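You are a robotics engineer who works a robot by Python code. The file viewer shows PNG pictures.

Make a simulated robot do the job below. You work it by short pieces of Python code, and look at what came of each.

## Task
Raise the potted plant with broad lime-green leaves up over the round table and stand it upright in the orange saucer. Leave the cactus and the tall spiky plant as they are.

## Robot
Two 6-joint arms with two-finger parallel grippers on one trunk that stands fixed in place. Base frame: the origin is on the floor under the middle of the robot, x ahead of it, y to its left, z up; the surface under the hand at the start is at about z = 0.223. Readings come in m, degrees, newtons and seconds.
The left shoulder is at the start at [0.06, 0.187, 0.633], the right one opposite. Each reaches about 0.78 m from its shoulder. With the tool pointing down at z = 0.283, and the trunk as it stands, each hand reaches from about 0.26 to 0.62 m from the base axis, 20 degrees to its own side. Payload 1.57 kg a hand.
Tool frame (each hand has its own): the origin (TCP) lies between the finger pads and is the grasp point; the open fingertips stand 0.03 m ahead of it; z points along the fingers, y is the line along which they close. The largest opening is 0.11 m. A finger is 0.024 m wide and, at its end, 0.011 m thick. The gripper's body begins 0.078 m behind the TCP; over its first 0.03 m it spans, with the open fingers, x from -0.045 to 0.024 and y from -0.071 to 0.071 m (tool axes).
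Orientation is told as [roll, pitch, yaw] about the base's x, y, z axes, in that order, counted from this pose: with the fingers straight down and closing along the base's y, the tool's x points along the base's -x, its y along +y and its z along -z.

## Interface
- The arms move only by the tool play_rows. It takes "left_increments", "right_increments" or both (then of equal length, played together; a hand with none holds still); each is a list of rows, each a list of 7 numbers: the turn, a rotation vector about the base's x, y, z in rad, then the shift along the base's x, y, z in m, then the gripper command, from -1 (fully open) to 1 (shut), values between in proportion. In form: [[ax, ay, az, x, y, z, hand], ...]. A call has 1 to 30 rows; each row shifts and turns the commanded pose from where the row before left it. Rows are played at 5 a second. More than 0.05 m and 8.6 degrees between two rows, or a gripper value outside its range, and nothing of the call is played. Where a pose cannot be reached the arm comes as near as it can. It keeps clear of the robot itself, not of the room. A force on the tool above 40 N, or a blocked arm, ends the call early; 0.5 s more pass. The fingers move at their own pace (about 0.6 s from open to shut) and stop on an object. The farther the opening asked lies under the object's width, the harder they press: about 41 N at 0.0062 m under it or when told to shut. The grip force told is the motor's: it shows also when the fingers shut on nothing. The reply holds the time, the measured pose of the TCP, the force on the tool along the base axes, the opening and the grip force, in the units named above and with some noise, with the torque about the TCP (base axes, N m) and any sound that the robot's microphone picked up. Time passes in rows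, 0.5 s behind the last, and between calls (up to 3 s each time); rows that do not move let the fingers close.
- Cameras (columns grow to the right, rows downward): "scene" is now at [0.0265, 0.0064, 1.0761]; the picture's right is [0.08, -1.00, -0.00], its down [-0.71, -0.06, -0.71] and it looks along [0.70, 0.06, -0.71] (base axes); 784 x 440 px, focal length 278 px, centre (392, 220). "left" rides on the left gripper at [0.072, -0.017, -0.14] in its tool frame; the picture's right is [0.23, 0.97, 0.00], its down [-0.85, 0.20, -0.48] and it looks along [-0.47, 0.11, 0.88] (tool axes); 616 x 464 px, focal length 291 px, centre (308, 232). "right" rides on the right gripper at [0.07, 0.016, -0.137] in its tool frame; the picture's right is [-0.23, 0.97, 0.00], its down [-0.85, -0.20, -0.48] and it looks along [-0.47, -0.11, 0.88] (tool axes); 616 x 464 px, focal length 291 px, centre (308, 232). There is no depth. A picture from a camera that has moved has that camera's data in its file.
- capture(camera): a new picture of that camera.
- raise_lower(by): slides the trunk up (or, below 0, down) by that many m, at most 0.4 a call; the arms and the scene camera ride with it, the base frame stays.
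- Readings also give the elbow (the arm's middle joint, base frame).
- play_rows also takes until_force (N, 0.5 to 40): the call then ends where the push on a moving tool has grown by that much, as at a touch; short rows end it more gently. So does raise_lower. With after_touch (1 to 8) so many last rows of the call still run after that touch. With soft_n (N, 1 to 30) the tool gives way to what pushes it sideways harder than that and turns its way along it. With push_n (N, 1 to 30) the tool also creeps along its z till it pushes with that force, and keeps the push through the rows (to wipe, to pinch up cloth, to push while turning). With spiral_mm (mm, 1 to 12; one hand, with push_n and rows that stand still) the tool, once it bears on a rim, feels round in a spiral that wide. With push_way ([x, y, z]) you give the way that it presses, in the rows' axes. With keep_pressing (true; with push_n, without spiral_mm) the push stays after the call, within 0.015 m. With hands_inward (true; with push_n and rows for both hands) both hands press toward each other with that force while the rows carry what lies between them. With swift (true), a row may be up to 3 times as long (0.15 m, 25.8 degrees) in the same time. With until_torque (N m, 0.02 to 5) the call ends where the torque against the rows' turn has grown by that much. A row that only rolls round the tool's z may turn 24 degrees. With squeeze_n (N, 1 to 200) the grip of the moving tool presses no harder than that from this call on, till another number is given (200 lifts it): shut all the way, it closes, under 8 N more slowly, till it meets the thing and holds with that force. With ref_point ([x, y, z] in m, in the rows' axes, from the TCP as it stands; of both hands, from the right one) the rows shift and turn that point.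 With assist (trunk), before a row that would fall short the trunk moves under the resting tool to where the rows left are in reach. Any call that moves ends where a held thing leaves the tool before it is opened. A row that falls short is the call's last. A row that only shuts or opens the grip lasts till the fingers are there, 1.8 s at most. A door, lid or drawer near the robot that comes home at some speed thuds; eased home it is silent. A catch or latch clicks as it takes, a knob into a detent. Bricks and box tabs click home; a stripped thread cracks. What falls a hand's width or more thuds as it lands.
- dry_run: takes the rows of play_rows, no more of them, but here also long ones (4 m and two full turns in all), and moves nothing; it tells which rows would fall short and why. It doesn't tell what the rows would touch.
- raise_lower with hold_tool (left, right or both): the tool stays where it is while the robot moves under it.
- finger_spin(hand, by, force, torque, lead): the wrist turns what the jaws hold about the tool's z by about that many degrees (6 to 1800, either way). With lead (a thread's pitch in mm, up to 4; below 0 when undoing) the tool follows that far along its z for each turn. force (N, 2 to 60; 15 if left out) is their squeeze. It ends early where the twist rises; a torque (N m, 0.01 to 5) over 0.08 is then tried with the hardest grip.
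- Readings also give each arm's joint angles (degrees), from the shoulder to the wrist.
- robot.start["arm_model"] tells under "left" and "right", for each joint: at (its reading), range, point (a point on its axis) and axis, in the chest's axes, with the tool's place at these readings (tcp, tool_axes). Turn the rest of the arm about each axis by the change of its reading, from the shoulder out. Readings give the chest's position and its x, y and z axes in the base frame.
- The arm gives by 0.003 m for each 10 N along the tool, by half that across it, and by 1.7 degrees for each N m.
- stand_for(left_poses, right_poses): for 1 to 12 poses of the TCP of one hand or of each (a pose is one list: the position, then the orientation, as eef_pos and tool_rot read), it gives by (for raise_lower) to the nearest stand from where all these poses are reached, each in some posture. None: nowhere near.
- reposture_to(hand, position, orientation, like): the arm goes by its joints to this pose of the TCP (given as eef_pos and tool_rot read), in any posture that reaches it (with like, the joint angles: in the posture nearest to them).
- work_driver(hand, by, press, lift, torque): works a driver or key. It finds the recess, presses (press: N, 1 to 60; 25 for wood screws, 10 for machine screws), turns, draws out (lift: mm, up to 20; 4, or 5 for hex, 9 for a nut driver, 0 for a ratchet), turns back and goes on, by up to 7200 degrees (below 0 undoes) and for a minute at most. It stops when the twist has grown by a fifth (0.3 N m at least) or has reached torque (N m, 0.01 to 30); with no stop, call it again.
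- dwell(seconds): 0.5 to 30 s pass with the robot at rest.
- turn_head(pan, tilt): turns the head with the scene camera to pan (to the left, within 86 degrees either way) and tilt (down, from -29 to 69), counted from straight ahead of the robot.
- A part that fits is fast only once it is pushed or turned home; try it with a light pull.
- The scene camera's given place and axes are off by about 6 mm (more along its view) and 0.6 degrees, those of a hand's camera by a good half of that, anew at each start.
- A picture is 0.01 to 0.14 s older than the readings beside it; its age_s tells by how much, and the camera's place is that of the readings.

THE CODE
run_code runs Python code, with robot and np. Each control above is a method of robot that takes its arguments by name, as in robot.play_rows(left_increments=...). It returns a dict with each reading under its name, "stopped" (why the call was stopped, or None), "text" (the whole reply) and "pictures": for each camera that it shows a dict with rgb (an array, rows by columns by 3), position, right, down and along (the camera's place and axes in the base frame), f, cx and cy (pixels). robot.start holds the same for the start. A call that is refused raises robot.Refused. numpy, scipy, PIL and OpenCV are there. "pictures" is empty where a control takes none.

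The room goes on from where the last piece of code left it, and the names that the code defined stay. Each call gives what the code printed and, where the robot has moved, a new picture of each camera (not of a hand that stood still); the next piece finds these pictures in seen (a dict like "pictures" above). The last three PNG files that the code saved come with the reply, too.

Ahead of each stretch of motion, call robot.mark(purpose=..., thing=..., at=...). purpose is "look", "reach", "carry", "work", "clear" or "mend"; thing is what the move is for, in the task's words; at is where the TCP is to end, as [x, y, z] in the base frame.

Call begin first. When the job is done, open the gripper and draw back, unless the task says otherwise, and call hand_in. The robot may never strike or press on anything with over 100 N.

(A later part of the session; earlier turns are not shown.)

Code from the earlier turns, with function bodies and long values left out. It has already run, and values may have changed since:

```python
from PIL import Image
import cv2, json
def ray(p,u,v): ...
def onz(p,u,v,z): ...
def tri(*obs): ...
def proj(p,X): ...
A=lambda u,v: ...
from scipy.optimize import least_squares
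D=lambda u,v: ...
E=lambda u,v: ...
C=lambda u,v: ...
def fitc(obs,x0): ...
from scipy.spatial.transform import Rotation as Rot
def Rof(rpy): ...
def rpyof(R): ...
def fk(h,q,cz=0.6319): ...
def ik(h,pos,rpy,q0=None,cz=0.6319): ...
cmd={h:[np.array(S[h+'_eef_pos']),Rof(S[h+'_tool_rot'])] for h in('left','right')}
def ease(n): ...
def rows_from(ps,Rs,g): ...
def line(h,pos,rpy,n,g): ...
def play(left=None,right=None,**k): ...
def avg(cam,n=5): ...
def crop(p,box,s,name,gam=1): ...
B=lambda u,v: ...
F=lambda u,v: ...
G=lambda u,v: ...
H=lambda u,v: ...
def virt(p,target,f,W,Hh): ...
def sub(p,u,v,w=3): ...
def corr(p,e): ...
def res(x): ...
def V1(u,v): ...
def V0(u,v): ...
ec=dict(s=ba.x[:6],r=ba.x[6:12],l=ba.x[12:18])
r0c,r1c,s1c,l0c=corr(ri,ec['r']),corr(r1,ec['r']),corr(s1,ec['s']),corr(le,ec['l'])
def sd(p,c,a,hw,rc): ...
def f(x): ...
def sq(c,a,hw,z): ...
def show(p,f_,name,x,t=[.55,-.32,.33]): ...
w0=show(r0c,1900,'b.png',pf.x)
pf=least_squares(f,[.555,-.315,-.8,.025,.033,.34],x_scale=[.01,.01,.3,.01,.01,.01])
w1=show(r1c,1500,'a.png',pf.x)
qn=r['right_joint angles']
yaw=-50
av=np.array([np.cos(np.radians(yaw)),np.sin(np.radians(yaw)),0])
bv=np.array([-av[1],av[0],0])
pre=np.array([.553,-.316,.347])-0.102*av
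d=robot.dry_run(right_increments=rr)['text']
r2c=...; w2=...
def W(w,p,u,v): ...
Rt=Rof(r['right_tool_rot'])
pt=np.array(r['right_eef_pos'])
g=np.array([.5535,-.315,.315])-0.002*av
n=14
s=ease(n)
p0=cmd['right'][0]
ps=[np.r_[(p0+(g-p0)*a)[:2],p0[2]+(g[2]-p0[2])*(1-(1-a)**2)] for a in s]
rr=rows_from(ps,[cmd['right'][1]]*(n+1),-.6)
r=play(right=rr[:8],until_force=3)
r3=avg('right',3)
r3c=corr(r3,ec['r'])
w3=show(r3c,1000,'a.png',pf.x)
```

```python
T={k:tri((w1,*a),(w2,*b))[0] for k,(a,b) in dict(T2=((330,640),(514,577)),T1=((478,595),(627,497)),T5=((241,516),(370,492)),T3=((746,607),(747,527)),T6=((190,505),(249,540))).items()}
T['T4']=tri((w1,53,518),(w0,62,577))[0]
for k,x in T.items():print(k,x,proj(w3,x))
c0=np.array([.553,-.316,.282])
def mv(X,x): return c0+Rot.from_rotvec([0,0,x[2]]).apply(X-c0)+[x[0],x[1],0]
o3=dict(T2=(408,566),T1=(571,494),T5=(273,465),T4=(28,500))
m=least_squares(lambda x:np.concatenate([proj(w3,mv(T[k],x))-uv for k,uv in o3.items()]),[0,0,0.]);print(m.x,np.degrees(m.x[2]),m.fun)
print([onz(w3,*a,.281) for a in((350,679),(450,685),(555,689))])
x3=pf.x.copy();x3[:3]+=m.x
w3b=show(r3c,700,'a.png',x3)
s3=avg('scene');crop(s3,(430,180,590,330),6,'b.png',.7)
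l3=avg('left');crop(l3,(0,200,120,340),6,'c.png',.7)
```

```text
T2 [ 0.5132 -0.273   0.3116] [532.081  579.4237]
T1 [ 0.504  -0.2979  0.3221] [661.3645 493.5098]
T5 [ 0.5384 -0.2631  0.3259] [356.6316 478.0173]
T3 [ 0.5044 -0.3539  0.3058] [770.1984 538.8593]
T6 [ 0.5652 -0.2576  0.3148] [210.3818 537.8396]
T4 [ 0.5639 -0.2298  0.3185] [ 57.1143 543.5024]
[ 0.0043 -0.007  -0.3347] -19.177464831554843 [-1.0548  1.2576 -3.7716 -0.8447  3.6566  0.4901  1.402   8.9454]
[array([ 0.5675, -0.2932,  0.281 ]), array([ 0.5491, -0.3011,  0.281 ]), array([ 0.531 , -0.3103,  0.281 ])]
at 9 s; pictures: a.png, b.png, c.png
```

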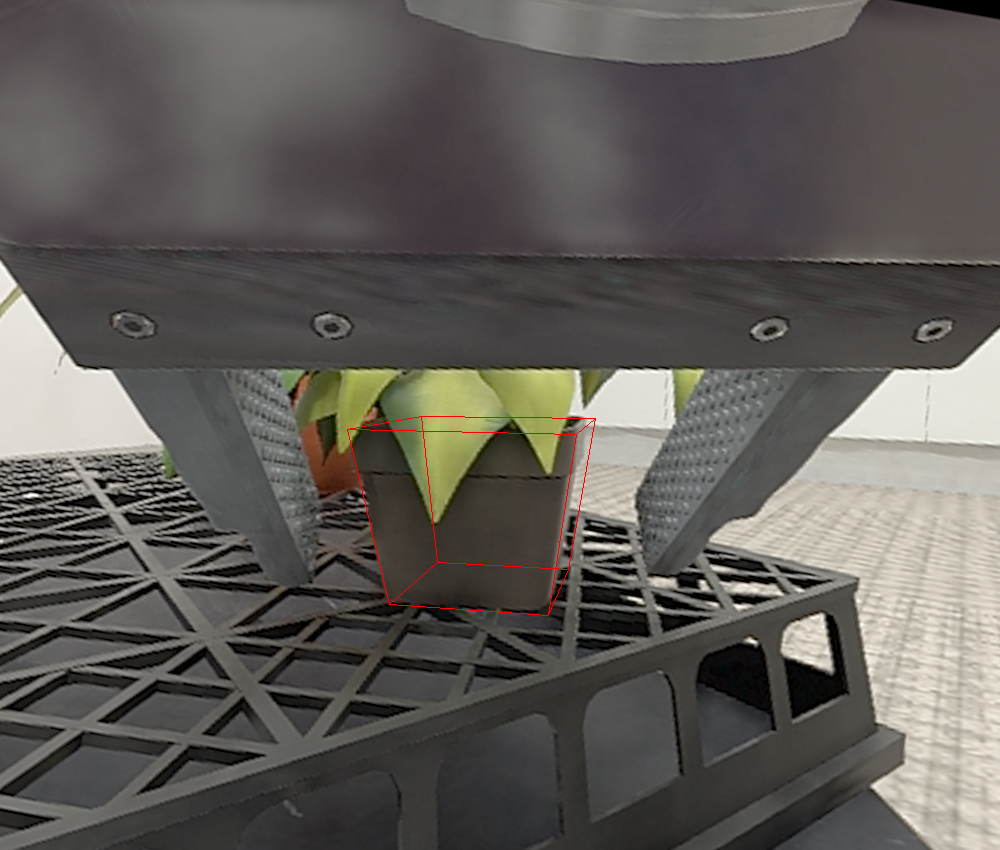

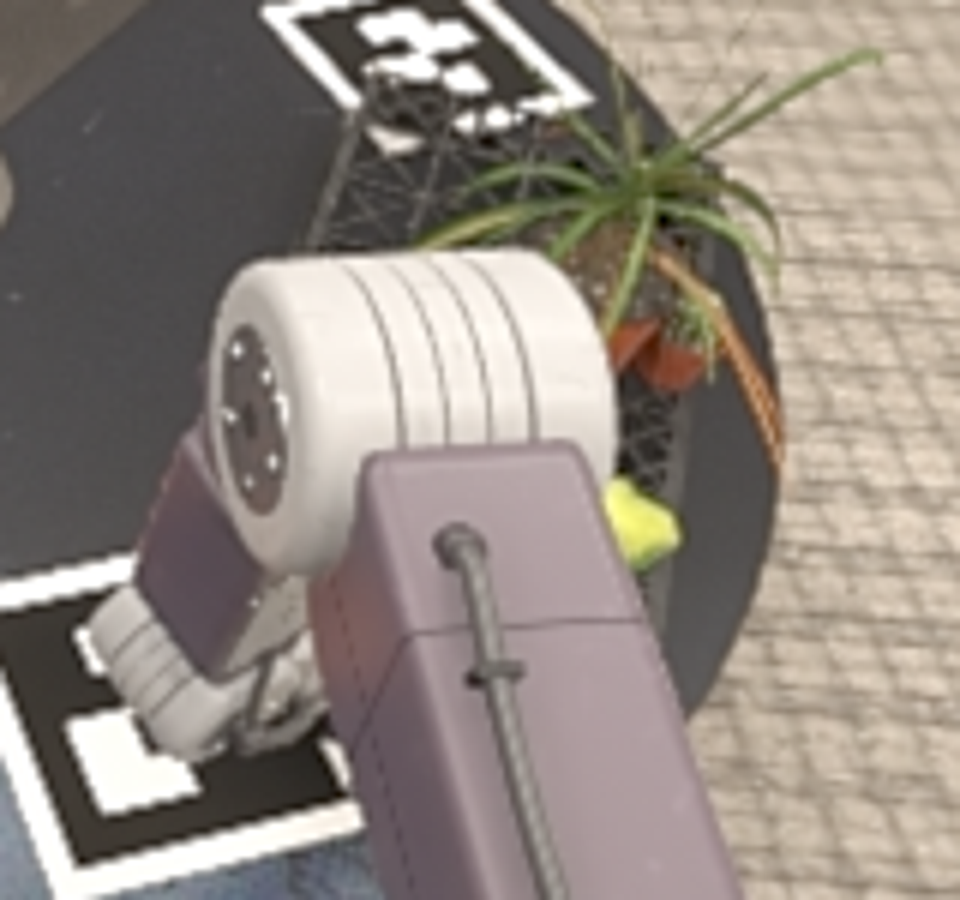

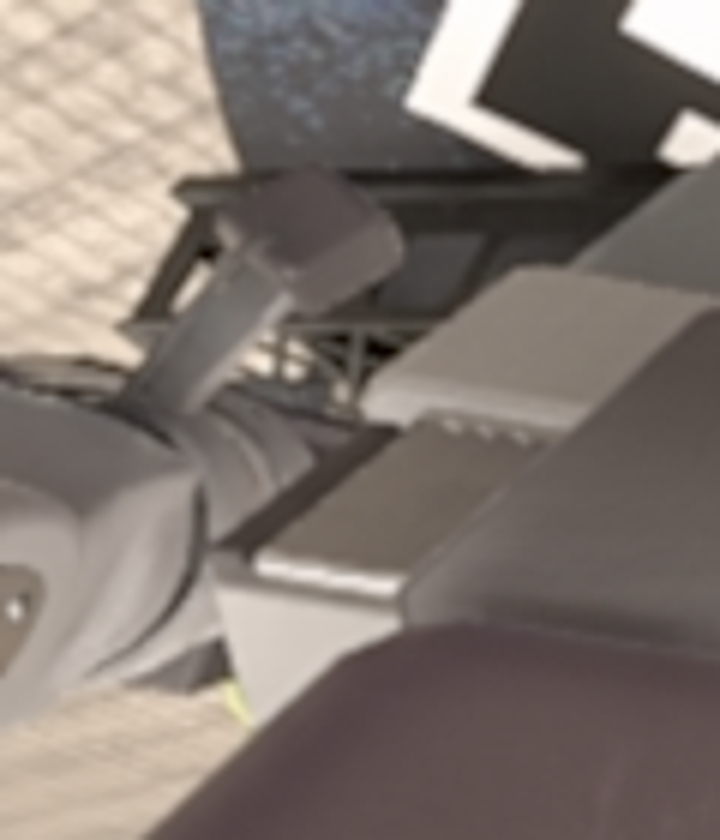

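```python
import matplotlib
```

```text
Traceback (most recent call last):
  File "code16", line 2, in <module>
    import matplotlib
ModuleNotFoundError: No module named 'matplotlib'
at 9 s; pictures: none, as the robot has not moved
```

```python
ga,gb,gz=np.meshgrid(np.arange(-.1,.1,.002),np.arange(-.1,.1,.002),np.arange(.29,.42,.002),indexing='ij')
Xw=np.array([.553,-.316,0])+ga[...,None]*av+gb[...,None]*bv+gz[...,None]*np.array([0,0,1])
Xf=Xw.reshape(-1,3)
def leafmask(p):
    a=np.asarray(p['rgb'],float);return (a[...,1]>a[...,2]+12)&(a[...,1]>a[...,0]*.93)&(a[...,1]>1.22*a[...,2])
def occl(gap):
    m_=np.zeros((464,616),np.uint8)
    cv2.fillPoly(m_,[np.array([(0,464),(0,330),(128,309),(520,237),(616,220),(616,464)])],1)
    if gap>.1: fs=[[(128,310),(190,230),(224,205),(236,230),(214,296)],[(394,168),(410,166),(460,185),(515,240),(430,254),(397,200)]]
    else: fs=[[(155,305),(200,235),(238,202),(252,225),(232,292)],[(376,172),(392,170),(432,192),(478,246),(404,258),(378,200)]]
    for q in fs: cv2.fillPoly(m_,[np.array(q)],1)
    return m_>0
def pj(p,X):
    d=X-p['position'];z=d@p['along'];return p['cx']+p['f']*(d@p['right'])/z,p['cy']+p['f']*(d@p['down'])/z
def carve(p,x,occ):
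    X=mv(Xf,x);u,v=pj(p,X);Hh,Ww=p['rgb'].shape[:2];u=u.round().astype(int).clip(0,Ww-1);v=v.round().astype(int).clip(0,Hh-1)
    pot=mv(np.array(sq(pf.x[:2],pf.x[2],.023,.281)+sq(pf.x[:2],pf.x[2],.031,.333)),x)
    pm=np.zeros((Hh,Ww),np.uint8);cv2.fillConvexPoly(pm,cv2.convexHull(np.c_[pj(p,pot)].round().astype(np.int32)),1)
    beh=np.linalg.norm(X-p['position'],axis=1)>np.linalg.norm(pot.mean(0)-p['position'])
    return (leafmask(p)|occ)[v,u]|((pm[v,u]>0)&beh)
so=np.zeros((440,784),np.uint8);cv2.fillPoly(so,[np.array([(480,282),(510,288),(516,280),(530,285),(550,255),(600,330),(480,330)])],1)
Z=[0,0,0]
hull=carve(r0c,Z,occl(.11))&carve(r1c,Z,occl(.11))&carve(r2c,Z,occl(.087))&carve(s1c,Z,so>0)&carve(r3c,m.x,occl(.087))
hull=hull.reshape(ga.shape)
def lowmap(hull,name):
    low=np.where(hull,gz,1).min(2)
    im=cv2.applyColorMap(((low-.30)/.08*255).clip(0,255).astype(np.uint8),cv2.COLORMAP_JET)[...,::-1].copy();im[low>.9]=255
    im=cv2.resize(im[::-1,::-1],(1000,1000),interpolation=cv2.INTER_NEAREST)
    cv2.rectangle(im,(340,340),(650,650),(0,0,0),2)
    for i in range(2,100,5):
        for j in range(2,100,5):
            if low[i,j]<.9: cv2.putText(im,str(int(low[i,j]*1000)),(int((99-j)*10-10),int((99-i)*10+8)),0,.42,(0,0,0),1)
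    Image.fromarray(im).save(name)
lowmap(hull,'a.png')
c1=x3[:2];y2=np.degrees(x3[2])+90;print(c1,y2)
u2=np.array([np.cos(np.radians(y2)),np.sin(np.radians(y2)),0])
for cz in (0.475,0.52,0.57,0.6319):
  for pit in (-45,-50,-55,-60):
    print(cz,pit,*ik('right',np.r_[c1,.33]-.11*u2,[0,pit,y2],[40,60,0,110,-70,-45,10],cz=cz),*ik('right',np.r_[c1,.31]-.03*u2,[0,pit,y2],[40,60,0,110,-70,-45,10],cz=cz))
```

```text
[ 0.5572 -0.323 ] 21.245172597047087
0.475 -45 [  45.3   31.7    0.   117.8 -100.3  -41.2   45. ] 0.0 [ 34.   39.8   0.  107.1 -94.9 -35.7  50.5] 0.0
0.475 -50 [ 47.6  33.6   0.  119.5 -93.6 -45.7  36.2] 0.0 [ 35.8  41.3   0.  109.4 -85.9 -40.1  39.8] 0.0
0.475 -55 [ 49.7  36.1   0.  120.7 -88.6 -50.7  28.8] 0.0 [ 37.6  43.2   0.  111.1 -79.3 -45.5  31.4] 0.0
0.475 -60 [ 51.2  38.3   0.  121.7 -84.9 -55.   23.3] 0.0033 [ 39.2  45.7   0.  112.2 -74.6 -51.3  24.9] 0.0
0.52 -45 [ 45.3  39.3   0.  118.  -91.3 -40.4  33.2] 0.0 [ 34.   46.9   0.  106.5 -85.8 -35.6  39.2] 0.0
0.52 -50 [ 47.6  41.6   0.  119.1 -86.2 -45.7  25.6] 0.0 [ 35.8  48.7   0.  108.2 -78.5 -41.   30.1] 0.0
0.52 -55 [ 49.7  44.4   0.  119.7 -82.8 -51.3  19.5] 0.0 [ 37.6  51.    0.  109.4 -73.6 -46.9  23.3] 0.0
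0.52 -60 [ 50.9  46.3   0.  120.  -80.6 -55.   15.9] 0.0059 [ 39.2  53.7   0.  109.9 -70.4 -53.   18. ] 0.0
0.57 -45 [ 45.3  48.5   0.  116.2 -82.7 -40.8  21.9] 0.0 [ 34.   55.5   0.  104.  -77.6 -36.5  29.1] 0.0
0.57 -50 [ 47.6  51.    0.  116.7 -79.5 -46.6  15.9] 0.0 [ 35.8  57.5   0.  105.1 -72.3 -42.4  21.8] 0.0
0.57 -55 [ 49.7  54.    0.  116.6 -77.7 -52.4  11.3] 0.0 [ 37.6  60.1   0.  105.6 -69.1 -48.6  16.5] 0.0
0.57 -60 [ 50.5  55.4   0.  116.1 -77.2 -55.    9.8] 0.0095 [ 39.2  63.    0.  105.4 -67.1 -54.8  12.5] 0.0
0.6319 -45 [ 45.3  60.3   0.  111.3 -75.  -42.2  11.7] 0.0 [ 34.   66.6   0.   98.2 -70.8 -37.9  20.6] 0.0
0.6319 -50 [ 47.6  63.    0.  111.  -73.8 -48.    7.6] 0.0 [ 35.9  69.    0.   98.5 -67.5 -44.1  15.2] 0.0
0.6319 -55 [ 49.7  66.1   0.  110.1 -73.6 -53.8   4.5] 0.0 [ 37.6  71.7   0.   98.2 -65.8 -50.2  11.4] 0.0
0.6319 -60 [ 50.3  67.    0.  108.8 -74.8 -55.    5.2] 0.0134 [ 38.9  74.2   0.   97.  -65.4 -55.    9.4] 0.0034
at 9 s; pictures: a.png
```

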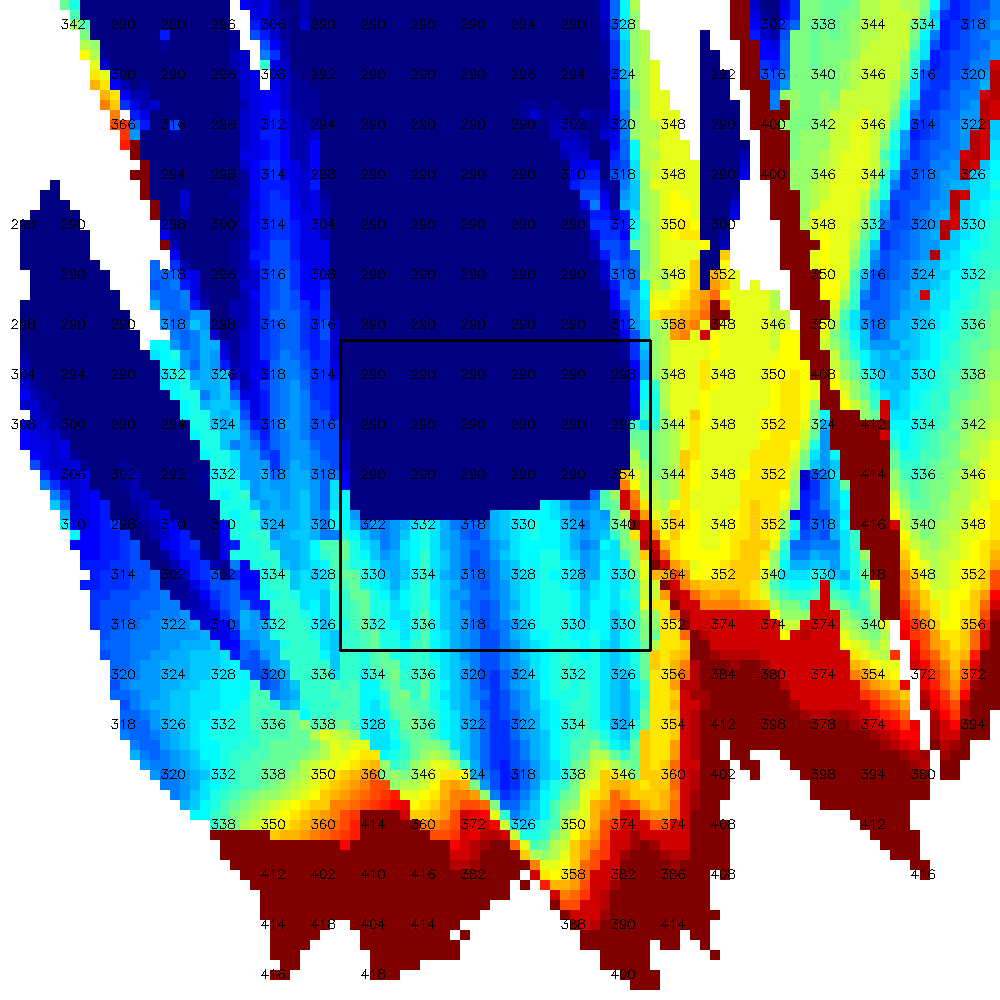

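```python
def U(y): return np.array([np.cos(np.radians(y)),np.sin(np.radians(y)),0])
def ss(t): t=np.clip(t,0,1);return t*t*(3-2*t)
C1=np.r_[c1,0];p0=cmd['right'][0];d0=C1-p0;rad0=np.hypot(*d0[:2]);off0=p0-(C1-rad0*U(-50));print(rad0,off0)
n=24;ps=[];rp=[]
for t in np.linspace(0,1,n+1):
    k=ss(t/.36);y=-50+(21+50)*ss((t-.2)/.8);rad=rad0+(.122-rad0)*k-.005*ss((t-.6)/.4)
    p=C1-rad*U(y)+np.r_[off0[:2],0]*(1-k);p[2]=p0[2]+(.34-p0[2])*ss((t-.08)/.4)
    ps.append(p);rp.append([0,-54+8*ss((t-.18)/.3)-7*ss((t-.68)/.32),y])
q=r['right_joint angles']
for p,a in list(zip(ps,rp))[::2]:
    q,e=ik('right',p,a,q);print(p,np.round(a),q,e)
rr=rows_from(ps,[Rof(a) for a in rp],np.r_[[-.6]*14,np.linspace(-.6,-.4,10)])
print(robot.dry_run(right_increments=rr)['text'])
for t in np.linspace(0,1,6):
    y=21+9*t;p=(1-t)*C1+t*np.array([.543,.0995,0])-.03*U(y)+[0,0,.40];q,e=ik('right',p,[0,-58,y],q);print(p,q,e)
print(ik('right',p-[0,0,.142],[0,-58,y],q))
```

```text
0.04928456584845083 [0.0015 0.0012 0.3198]
[ 0.527  -0.2841  0.3198] [  0. -54. -50.] [ -8.9  68.4   0.  103.7  64.4 -50.2  -8.9] 0.0
[ 0.5205 -0.2767  0.3198] [  0. -54. -50.] [-10.3  68.1   0.  105.1  65.  -50.8  -7.6] 0.0
[ 0.5056 -0.2598  0.3223] [  0. -54. -50.] [-13.7  67.1   0.  108.4  66.8 -52.1  -5.2] 0.0
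[ 0.4885 -0.2427  0.3277] [  0. -53. -49.] [-16.8  64.8   0.  112.9  67.6 -52.   -2.6] 0.0
[ 0.4714 -0.2379  0.3339] [  0. -50. -45.] [-15.9  60.9   0.  120.9  59.4 -50.7   2. ] 0.0
[ 0.4601 -0.2493  0.3386] [  0. -47. -37.] [ -9.9  57.5   0.  129.1  43.1 -51.5   6.1] 0.0
[ 0.4491 -0.2666  0.34  ] [  0. -46. -28.] [ -0.3  55.9   0.  135.3  24.1 -55.    6.1] 0.0039
[ 0.4404 -0.2879  0.34  ] [  0. -46. -17.] [ 13.3  54.3   0.  137.6   3.  -55.    0.8] 0.011
[ 0.4362 -0.3109  0.34  ] [  0. -46.  -6.] [ 27.7  55.3   0.  136.2 -19.1 -55.   -4.9] 0.0065
[ 0.4372 -0.3325  0.34  ] [  0. -47.   5.] [ 38.4  57.2   0.  130.8 -38.6 -52.8  -6.7] 0.0
[ 0.4414 -0.3498  0.34  ] [  0. -49.  13.] [ 45.2  59.1   0.  122.7 -57.  -50.2  -2. ] 0.0
[ 0.446 -0.361  0.34 ] [  0. -52.  19.] [ 48.8  61.5   0.  115.6 -69.8 -50.7   3.4] 0.0
[ 0.448  -0.3649  0.34  ] [  0. -53.  21.] [ 50.   62.7   0.  112.6 -74.5 -51.6   5.7] 0.0
right hand would fall short: row 12, 13, 14, 16 (row 12: joint 5 at its end (1 is at the shoulder); short by 0.006 m and 3.0 degrees; another posture of the arm reaches the last pose; with assist the robot looks for a place from which the rows are in reach)
[ 0.5292 -0.3338  0.4   ] [ 38.5  56.5   0.  108.4 -69.2 -51.3  16.8] 0.0
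[ 0.5267 -0.2501  0.4   ] [ 27.2  53.8   0.  119.7 -53.6 -53.9   6.3] 0.0
[ 0.5243 -0.1665  0.4   ] [ 13.1  51.8   0.  125.8 -39.  -55.    2. ] 0.0042
[ 0.5218 -0.0828  0.4   ] [ -2.7  51.2   0.  127.2 -24.5 -55.    1. ] 0.0059
[0.5194 0.0008 0.4   ] [-18.   52.8   0.  124.4 -10.6 -55.    0.7] 0.0007
[0.517  0.0845 0.4   ] [-31.1  54.6   0.  116.    1.2 -48.5  -0.2] 0.0
(array([-31.1,  81.9,   0. ,  96.1,   1.1, -55. ,   0. ]), 0.0036)
at 9 s; pictures: scene
```

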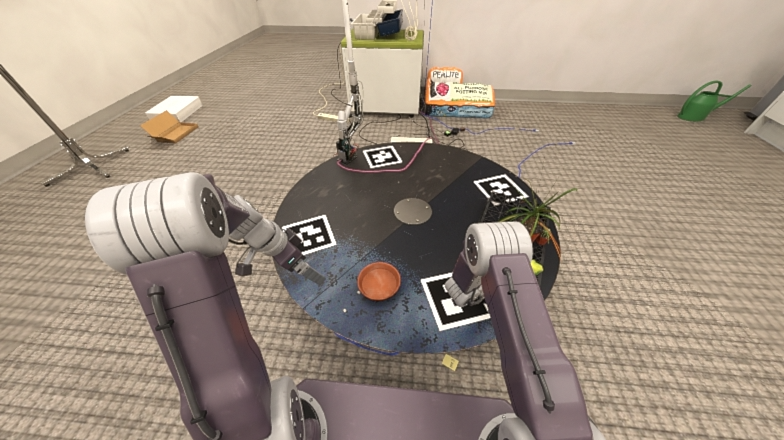

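```python
rp=[[0,-54+13*ss((t-.18)/.32)-12*ss((t-.64)/.36),a[2]] for t,a in zip(np.linspace(0,1,n+1),rp)]
rr=rows_from(ps,[Rof(a) for a in rp],np.r_[[-.6]*14,np.linspace(-.6,-.4,10)])
d=robot.dry_run(right_increments=rr)['text'];print(d)
if d.startswith('every'):
    robot.mark(purpose='mend',thing='potted plant with broad lime-green leaves',at=list(map(float,ps[-1])))
    r=play(right=rr)
    r4=avg('right',4);r4c=corr(r4,ec['r']);w4=show(r4c,1400,'a.png',x3,t=[.557,-.323,.32])
    s4=avg('scene',3);crop(s4,(450,180,590,330),7,'b.png',.7)
```

```text
every row is in reach
time: 14.6
left_eef_pos: [0.4298, 0.2795, 0.4809]
left_tool_rot: [0.1, -20.0, -39.6]
left_wrist_force: [0.9, 0.2, 0.6]
left_ft_torque: [-0.02, -0.02, -0.01]
left_finger_gap: 0.1099
left_grasp_force: 0.0
left_joint angles: [25.5, 24.4, 0.0, 114.9, 31.7, 36.3, -90.3]
left_elbow: [0.194, 0.2524, 0.8799]
right_eef_pos: [0.4478, -0.3653, 0.3406]
right_tool_rot: [-0.1, -53.0, 21.0]
right_wrist_force: [-0.2, 0.1, 0.4]
right_ft_torque: [-0.03, 0.0, 0.05]
right_finger_gap: 0.077
right_grasp_force: 0.1
right_joint angles: [50.2, 62.3, 0.0, 113.3, -74.1, -51.8, 5.0]
right_elbow: [0.2309, -0.3948, 0.7347]
right joints allow a turn about the tool's z of: [160.0, -170.0]
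trunk travel left (down, up): [-0.161, 0.829]
chest position: [0.0009, 0.0018, 0.6315]
chest axes: [[1.0, 0.0, -0.001], [0.0, 1.0, 0.0005], [0.001, -0.0005, 1.0]]
head pan, tilt: [4.6, 45.1]
at 15 s; pictures: scene, right, a.png, b.png
```

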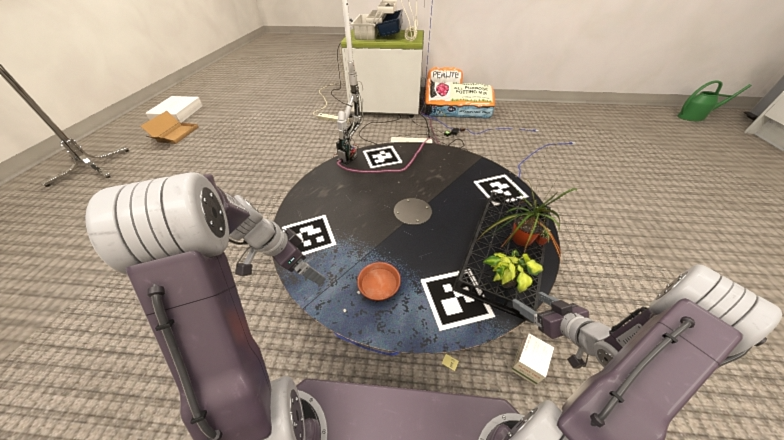

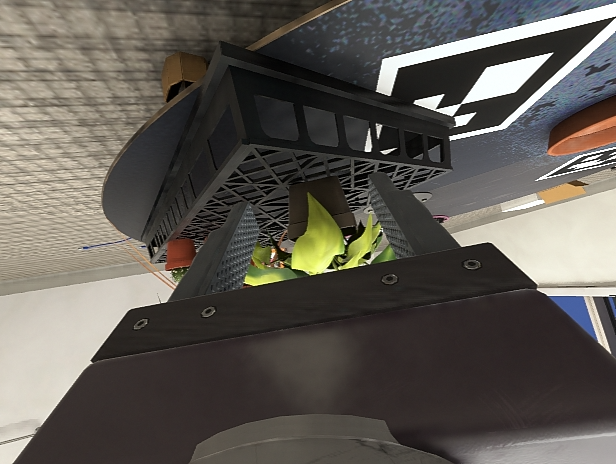

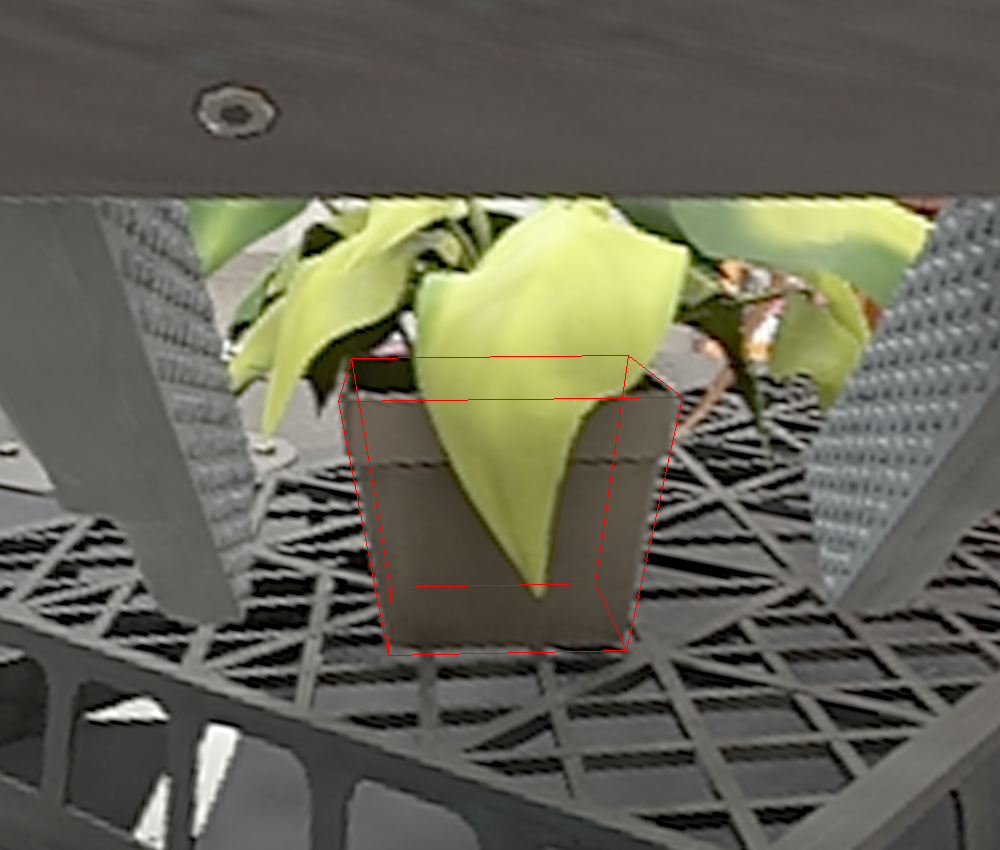

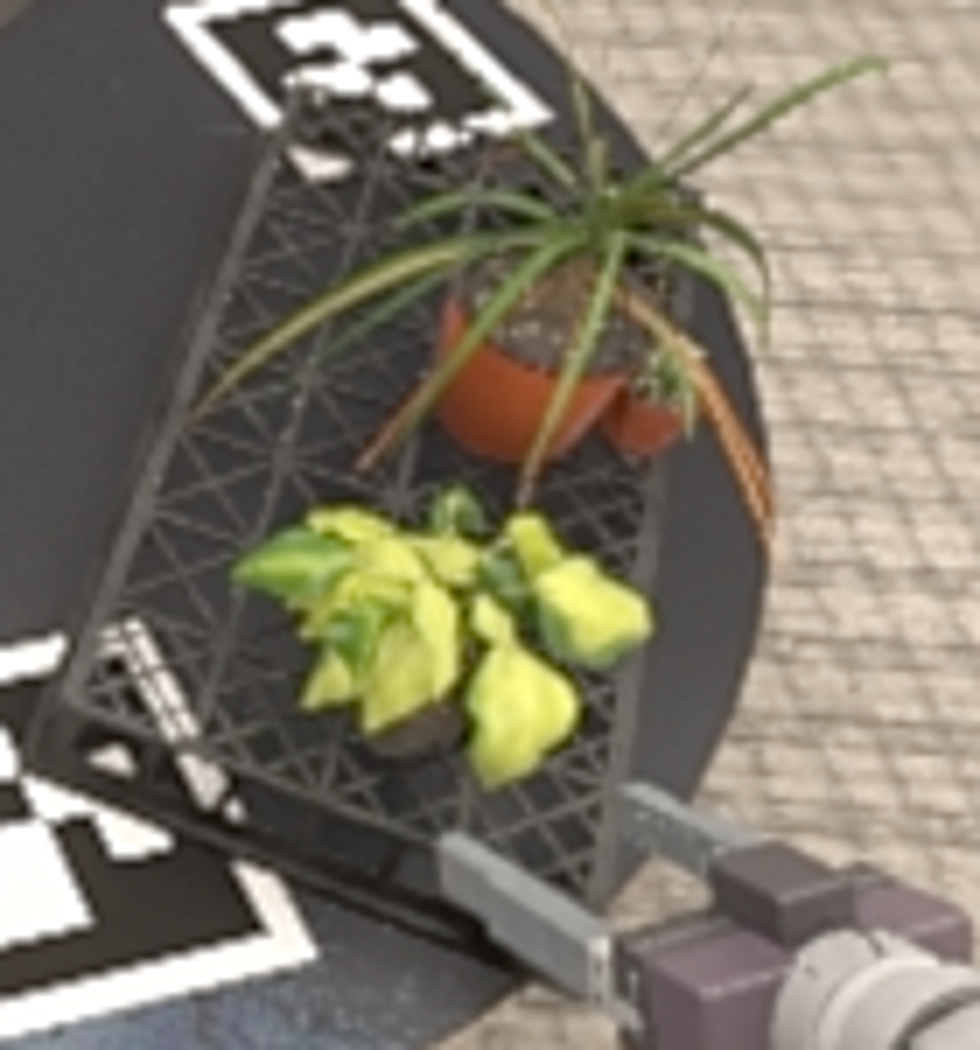

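```python
s4c=corr(s4,ec['s'])
H4=lambda u,v:np.array([450+u/7-.5,180+v/7-.5])
def f4(x):
    o=[(proj(w4,mv(T['T3'],x))-(538,598))/4,(proj(w4,mv(T['T1'],x))-(268,437))/4]
    for k,a,b in(('T2',(303,708),(322,738)),('T4',(232,573),(215,622)),('T1',(366,733),(392,750))):
        o.append(proj(s4c,mv(T[k],x))-proj(s1c,T[k])-(H4(*a)-H4(*b)))
    o+=[(proj(w3,mv(T[k],x))-uv)/6 for k,uv in o3.items()]
    return np.concatenate(o)
m4=least_squares(f4,m.x);x4=pf.x.copy();x4[:3]+=m4.x;print(x4,np.degrees(x4[2])+90,m4.fun.round(1))
y2=21;C1=np.r_[x4[:2],0];fw=U(y2);lf=U(y2+90)
for k in T:
    X=mv(T[k],m4.x);print(k,round((X-C1)@fw,4),round((X-C1)@lf,4),X[2])
def onf(u,v,d):
    o,dd=ray(w4,u,v);X=o+dd*((d-(o-C1)@fw)/(dd@fw));return np.array([(X-C1)@lf,X[2]])
print('pot outline',[onf(*a) for a in((345,400,-.026),(680,400,-.026),(357,462,-.026),(665,462,-.026),(392,640,-.02),(630,635,-.02),(500,649,-.023))])
print('T1',onf(268,437,-.026),'T3 edge',onf(688,250,-.055),onf(640,385,-.06),'dark',onf(770,445,0),onf(770,445,.03))
print('tray corner',tri((r0c,*B(163,178)[1:]),(r1c,*F(126,433)[1:]),(w2,986,624),(r4c,245,143)))
```

```text
[ 0.5589 -0.3236 -1.1608  0.0227  0.0307  0.3299] 23.493535051739343 [-1.7 -5.5  0.5  0.9  0.9 -1.4  0.8 -0.4  0.9 -1.5  1.2 -0.   0.2 -0.4
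  1.3  0.1  0.2  1.7]
T2 -0.005 0.0584 0.3116
T1 -0.0275 0.0444 0.3221
T5 0.021 0.0507 0.3259
T3 -0.0616 -0.0 0.3058
T6 0.0455 0.0386 0.3148
T4 0.0616 0.0613 0.3185
pot outline [array([0.0309, 0.3291]), array([-0.0304,  0.3286]), array([0.0289, 0.3177]), array([-0.0279,  0.317 ]), array([0.0231, 0.2817]), array([-0.0228,  0.2817]), array([0.0025, 0.2804])]
T1 [0.0449 0.3225] T3 edge [-0.0255  0.3573] [-0.0174  0.3363] dark [-0.0543  0.315 ] [-0.0621  0.3093]
tray corner (array([ 0.4593, -0.3922,  0.281 ]), [0.0012, 0.0007, 0.001, 0.0004])
at 15 s; pictures: none, as the robot has not moved
```

```python
y2=22.5;fw=U(y2);C1=np.array([.5585,-.3236,0]);SA=np.array([.5435,.0995,0])
G2=C1-.0315*fw+[0,0,.3095]
for cz in(.55,.53,.51):
    q=r['right_joint angles'];print(cz)
    for p,y in[(G2-.04*fw,y2),(G2,y2),(G2+[0,0,.08]-.01*fw,y2),(np.array([.52,-.15,.40]),25),(np.array([.52,-.05,.40]),27),(SA-.025*U(30)+[0,0,.257],30),(SA-.07*U(30)+[0,0,.284],30)]:
        q,e=ik('right',p,[0,-60,y],q,cz=cz);print(p,q,e)
```

```text
0.55
[ 0.4924 -0.351   0.3095] [ 45.2  57.8   0.  110.6 -74.9 -55.   13.2] 0.0042
[ 0.5294 -0.3357  0.3095] [ 39.7  59.7   0.  105.9 -70.9 -54.2  15.8] 0.0
[ 0.5202 -0.3395  0.3895] [ 41.2  45.    0.  112.2 -78.4 -52.4  26.2] 0.0
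[ 0.52 -0.15  0.4 ] [ 10.9  36.1   0.  133.2 -40.5 -51.5   8.1] 0.0
[ 0.52 -0.05  0.4 ] [ -8.6  36.2   0.  132.8 -21.  -49.6   4.6] 0.0
[0.5218 0.087  0.257 ] [-31.1  67.6   0.  108.    1.1 -55.   -0. ] 0.0022
[0.4829 0.0645 0.284 ] [-31.2  58.    0.  121.1   1.3 -55.    0. ] 0.0156
0.53
[ 0.4924 -0.351   0.3095] [ 45.3  54.3   0.  112.3 -76.1 -55.   15.2] 0.0027
[ 0.5294 -0.3357  0.3095] [ 39.7  56.1   0.  107.6 -72.2 -53.6  18.1] 0.0
[ 0.5202 -0.3395  0.3895] [ 41.1  41.5   0.  112.6 -80.7 -51.8  29.8] 0.0
[ 0.52 -0.15  0.4 ] [ 10.9  31.8   0.  133.5 -42.6 -48.5  11.5] 0.0
[ 0.52 -0.05  0.4 ] [ -8.6  31.9   0.  133.1 -22.3 -45.9   6.6] 0.0
[0.5218 0.087  0.257 ] [-31.1  64.    0.  110.8   1.1 -54.8  -0. ] 0.0
[0.4829 0.0645 0.284 ] [-31.2  54.6   0.  123.6   1.3 -55.    0. ] 0.0119
0.51
[ 0.4924 -0.351   0.3095] [ 45.5  50.8   0.  113.7 -77.5 -55.   17.6] 0.0011
[ 0.5294 -0.3357  0.3095] [ 39.7  52.4   0.  109.  -73.8 -52.9  20.7] 0.0
[ 0.5202 -0.3395  0.3895] [ 41.1  38.2   0.  112.8 -83.2 -51.4  33.8] 0.0
[ 0.52 -0.15  0.4 ] [ 10.9  27.7   0.  133.5 -45.3 -45.5  15.5] 0.0
[ 0.52 -0.05  0.4 ] [ -8.6  27.8   0.  133.1 -24.  -42.1   8.9] 0.0
[0.5218 0.087  0.257 ] [-31.1  60.1   0.  113.1   1.1 -53.2  -0.1] 0.0
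[0.4829 0.0645 0.284 ] [-31.2  51.2   0.  126.    1.3 -55.   -0. ] 0.0079
at 15 s; pictures: none, as the robot has not moved
```

```python
robot.mark(purpose='reach',thing='potted plant with broad lime-green leaves',at=list(map(float,G2)))
t_=robot.raise_lower(by=-0.13,hold_tool='both');print(t_['text'])
cmd={h:[np.array(t_[h+'_eef_pos']),Rof(t_[h+'_tool_rot'])] for h in('left','right')}
n=12;s=ease(n);p0,Ra=cmd['right'];rv=Rot.from_matrix(Rof([0,-59,y2])@Ra.T).as_rotvec()
ps=[np.r_[(p0+(G2-p0)*a)[:2],p0[2]+(G2[2]-p0[2])*(1-(1-a)**2)] for a in s]
rr=rows_from(ps,[Rot.from_rotvec(rv*ss(a/.7)).as_matrix()@Ra for a in s],-.4)
d=robot.dry_run(right_increments=rr)['text'];print(d)
if d.startswith('every') and not t_['stopped']:
    r=play(right=rr,until_force=3)
    r5=avg('right',3);r5c=corr(r5,ec['r']);w5=show(r5c,1100,'a.png',x4,t=[.557,-.323,.31])
    s5=avg('scene',3);crop(s5,(470,170,610,320),7,'b.png',.7)
```

```text
time: 17.1
left_eef_pos: [0.4293, 0.2778, 0.4831]
left_tool_rot: [0.1, -19.8, -40.2]
left_wrist_force: [0.0, 0.2, 0.8]
left_ft_torque: [0.03, 0.0, 0.02]
left_finger_gap: 0.1099
left_grasp_force: 0.1
left_joint angles: [25.4, 12.3, 0.0, 100.4, 20.9, 60.5, -74.9]
left_elbow: [0.1424, 0.2284, 0.7766]
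right_eef_pos: [0.4464, -0.3641, 0.3416]
right_tool_rot: [-0.1, -53.1, 20.8]
right_wrist_force: [-0.4, 0.1, -0.9]
right_ft_torque: [-0.01, -0.01, 0.01]
right_finger_gap: 0.077
right_grasp_force: 0.0
right_joint angles: [50.1, 37.5, 0.0, 121.9, -87.5, -49.1, 26.0]
right_elbow: [0.1866, -0.3402, 0.7113]
trunk travel left (down, up): [-0.031, 0.959]
chest position: [-0.0004, -0.0005, 0.5049]
chest axes: [[1.0, 0.0, -0.0009], [0.0, 1.0, 0.0004], [0.0009, -0.0004, 1.0]]
head pan, tilt: [4.6, 45.1]
every row is in reach
time: 21.5
left_eef_pos: [0.4292, 0.2792, 0.4826]
left_tool_rot: [0.0, -20.0, -40.2]
left_wrist_force: [-0.8, -1.0, 0.0]
left_ft_torque: [0.0, 0.02, 0.01]
left_finger_gap: 0.1099
left_grasp_force: 0.0
left_joint angles: [25.5, 12.3, 0.0, 100.4, 21.0, 60.4, -75.0]
left_elbow: [0.1449, 0.2271, 0.7784]
right_eef_pos: [0.5283, -0.336, 0.3102]
right_tool_rot: [-0.2, -58.9, 22.7]
right_wrist_force: [0.2, -0.3, 1.0]
right_ft_torque: [0.03, -0.01, -0.01]
right_finger_gap: 0.077
right_grasp_force: 0.0
right_joint angles: [39.6, 50.8, 0.0, 109.2, -75.4, -51.6, 22.7]
right_elbow: [0.2458, -0.3429, 0.6591]
right joints allow a turn about the tool's z of: [150.0, -190.0]
trunk travel left (down, up): [-0.031, 0.959]
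chest position: [-0.0002, -0.0005, 0.5049]
chest axes: [[1.0, 0.0, -0.0011], [0.0, 1.0, 0.0003], [0.0011, -0.0003, 1.0]]
head pan, tilt: [4.6, 45.1]
at 22 s; pictures: scene, right, a.png, b.png
```

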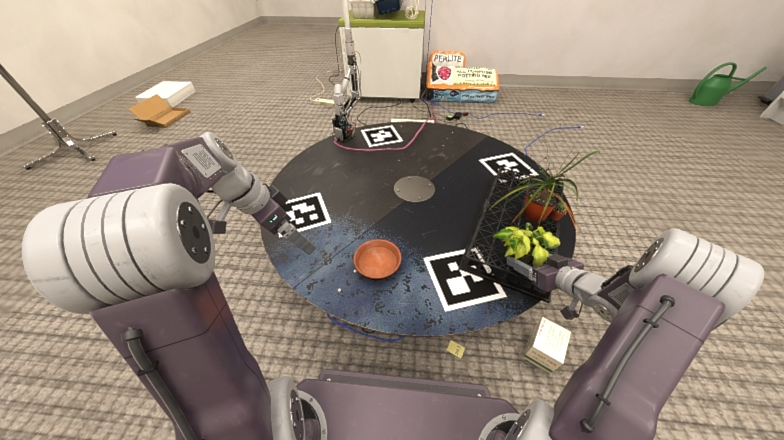

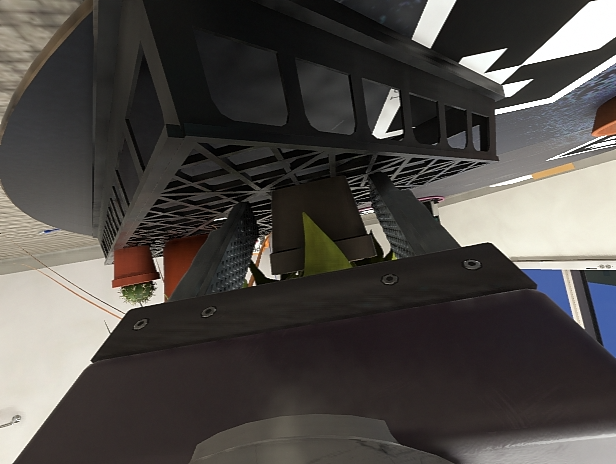

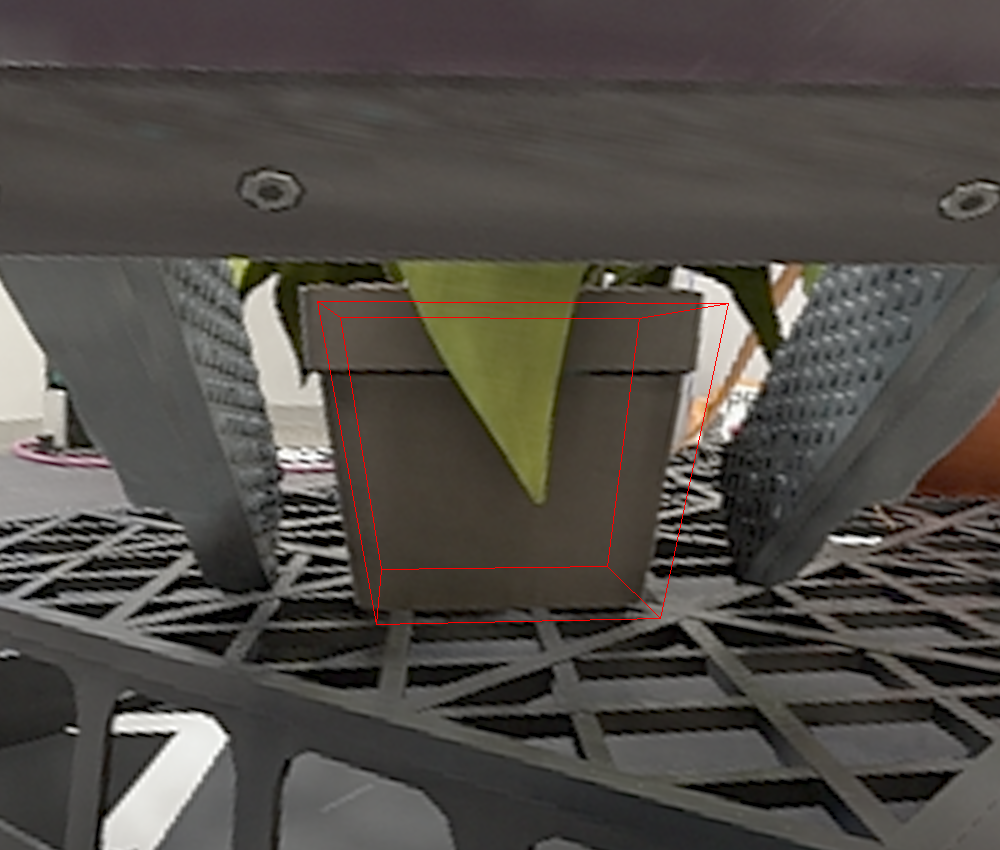

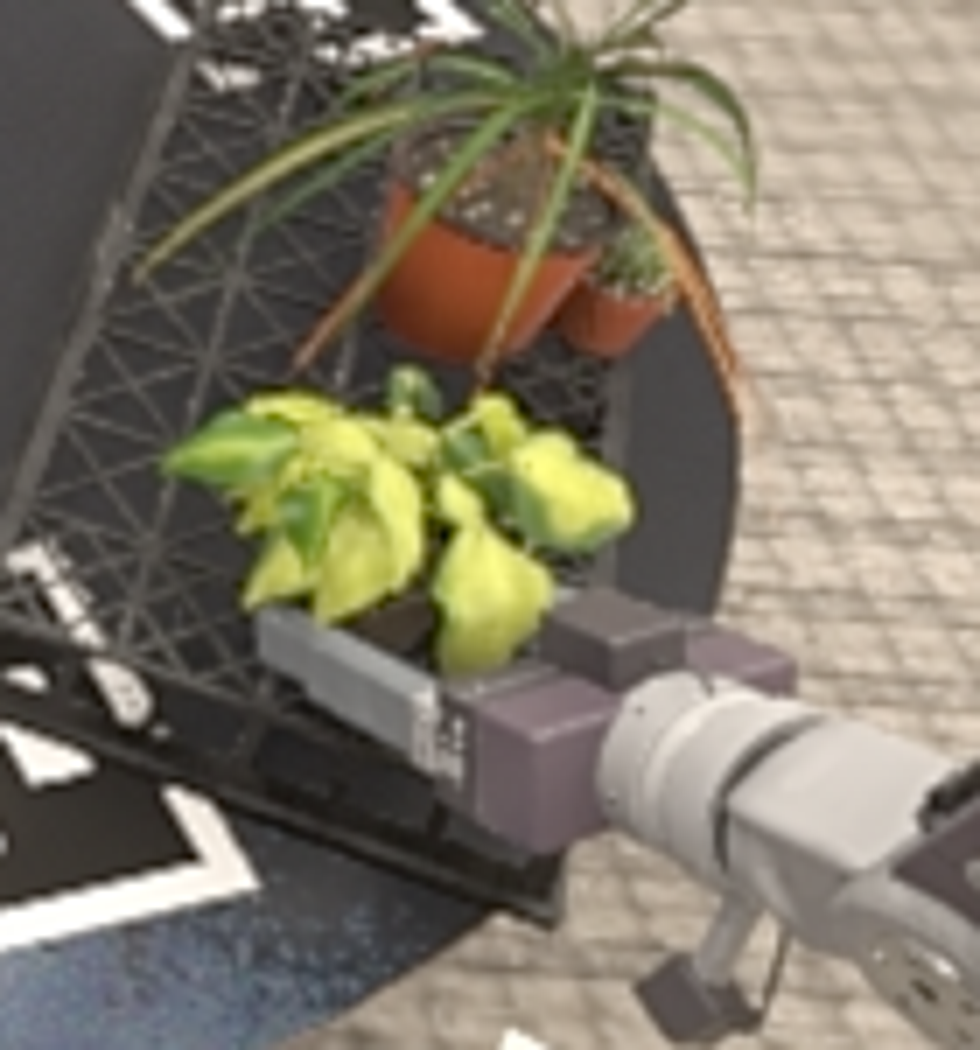

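```python
r=play(right=[[0,0,0,0,0,0,1]],squeeze_n=22)
r6=avg('right',3);r6c=corr(r6,ec['r']);w6=show(r6c,1100,'a.png',x4,t=[.557,-.323,.31])
print(robot.capture(camera='right')['text'])
```

```text
time: 23.1
left_eef_pos: [0.4292, 0.2792, 0.4826]
left_tool_rot: [0.0, -20.0, -40.2]
left_wrist_force: [0.2, -0.2, 0.4]
left_mean force: [-0.11, 0.09, 0.05]
left_ft_torque: [-0.01, -0.03, -0.01]
left_finger_gap: 0.1099
left_grasp_force: 0.1
left_joint angles: [25.5, 12.3, 0.0, 100.4, 21.0, 60.4, -75.0]
left_elbow: [0.1449, 0.2271, 0.7784]
right_eef_pos: [0.5288, -0.3363, 0.3103]
right_tool_rot: [0.5, -59.0, 22.5]
right_wrist_force: [0.0, 0.5, 0.9]
right_mean force: [-0.01, -0.04, 0.3]
right_ft_torque: [0.03, 0.07, 0.0]
right_finger_gap: 0.0581
right_grasp_force: 19.2
right_joint angles: [39.6, 50.9, 0.0, 108.8, -75.8, -51.7, 23.2]
right_elbow: [0.2458, -0.3396, 0.6594]
right joints allow a turn about the tool's z of: [150.0, -190.0]
trunk travel left (down, up): [-0.031, 0.959]
chest position: [-0.0003, -0.0005, 0.5049]
chest axes: [[1.0, 0.0, -0.001], [0.0, 1.0, 0.0003], [0.001, -0.0003, 1.0]]
head pan, tilt: [4.6, 45.1]
taken
at 23 s; pictures: scene, right, a.png
```

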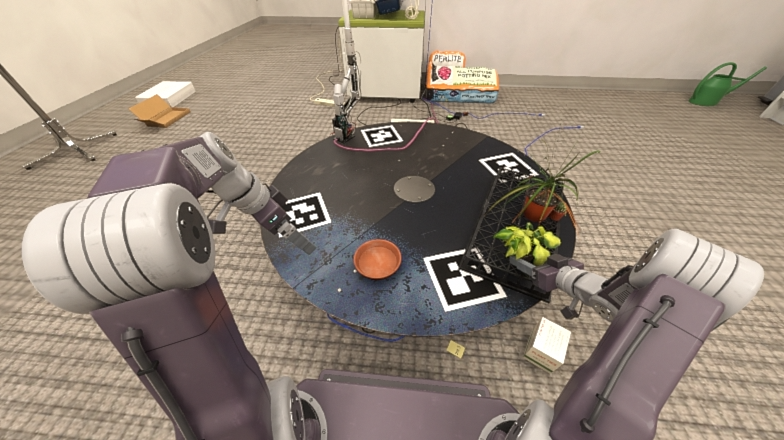

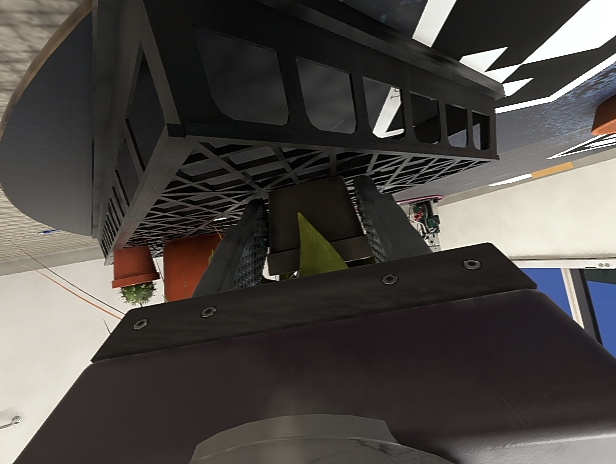

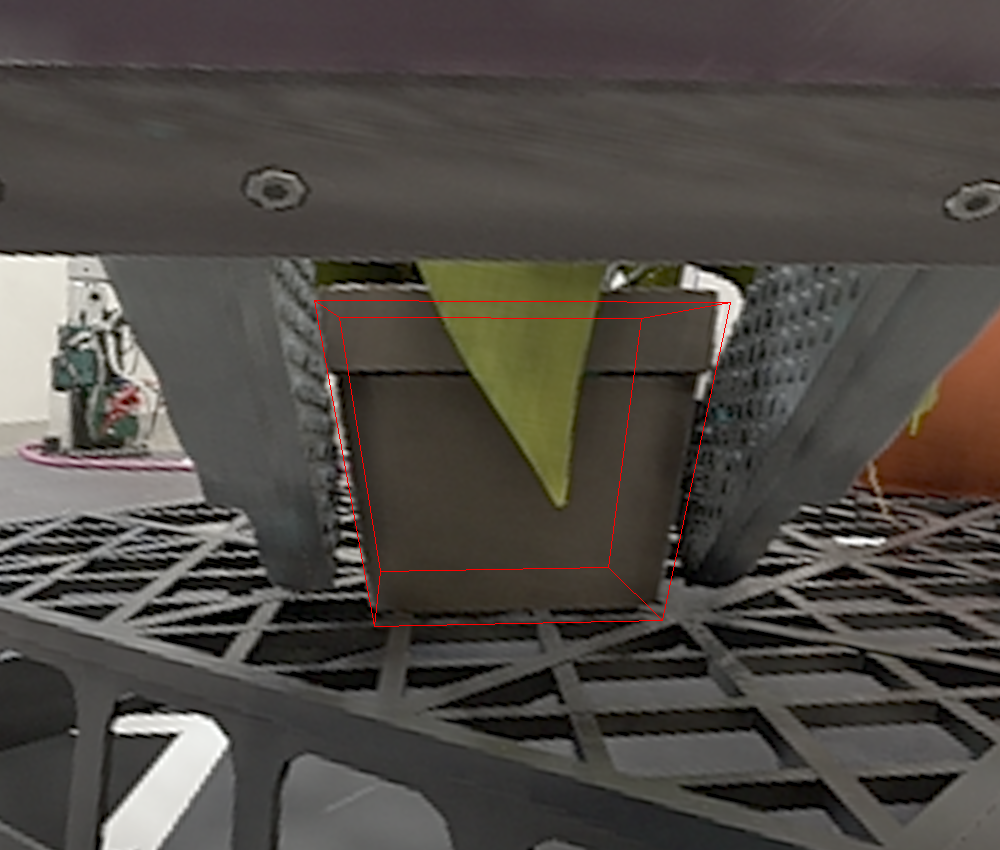

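```python
robot.mark(purpose='carry',thing='potted plant with broad lime-green leaves',at=[0.522,0.087,0.258])
r=play(right=line('right',cmd['right'][0]+[-.006,0,.03],[0,-59,y2],5,1))
r7=avg('right',3);r7c=corr(r7,ec['r'])
a=crop(r6,(230,150,410,290),4,'a.png',.55);b=crop(r7,(230,150,410,290),4,'a.png',.55)
Image.fromarray(np.hstack([np.array(a)[::-1,::-1],np.array(b)[::-1,::-1]])).save('a.png')
s7=avg('scene',3);crop(s7,(470,170,610,320),7,'b.png',.7)
s5c=corr(s5,ec['s'])
print(tri((s1c,*H4(362,470)),(s5c,470+295/7-.5,170+368/7-.5),(w4,688,428)),tri((s1c,*H4(520,512)),(s5c,470+478/7-.5,170+392/7-.5),(w6,885,515)))
```

```text
time: 24.3
left_eef_pos: [0.4293, 0.2792, 0.4826]
left_tool_rot: [-0.1, -19.9, -40.1]
left_wrist_force: [-0.2, -0.5, 0.4]
left_ft_torque: [0.02, 0.0, 0.03]
left_finger_gap: 0.1099
left_grasp_force: 0.0
left_joint angles: [25.5, 12.3, 0.0, 100.4, 21.0, 60.4, -75.0]
left_elbow: [0.1449, 0.2271, 0.7784]
right_eef_pos: [0.5223, -0.3363, 0.3388]
right_tool_rot: [0.3, -58.9, 22.6]
right_wrist_force: [-1.0, 0.3, -2.3]
right_ft_torque: [-0.05, 0.03, 0.01]
right_finger_gap: 0.0581
right_grasp_force: 18.7
right_joint angles: [40.3, 45.1, 0.0, 111.7, -78.7, -51.2, 26.9]
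right_elbow: [0.2315, -0.3338, 0.6843]
right joints allow a turn about the tool's z of: [140.0, -200.0]
trunk travel left (down, up): [-0.031, 0.959]
chest position: [-0.0002, -0.0005, 0.5049]
chest axes: [[1.0, 0.0, -0.0012], [0.0, 1.0, 0.0004], [0.0012, -0.0004, 1.0]]
head pan, tilt: [4.6, 45.1]
(array([ 0.6947, -0.3316,  0.2925]), [0.0032, 0.004, 0.0072]) (array([ 0.6759, -0.3996,  0.2892]), [0.0053, 0.01, 0.0135])
at 24 s; pictures: scene, right, a.png, b.png
```

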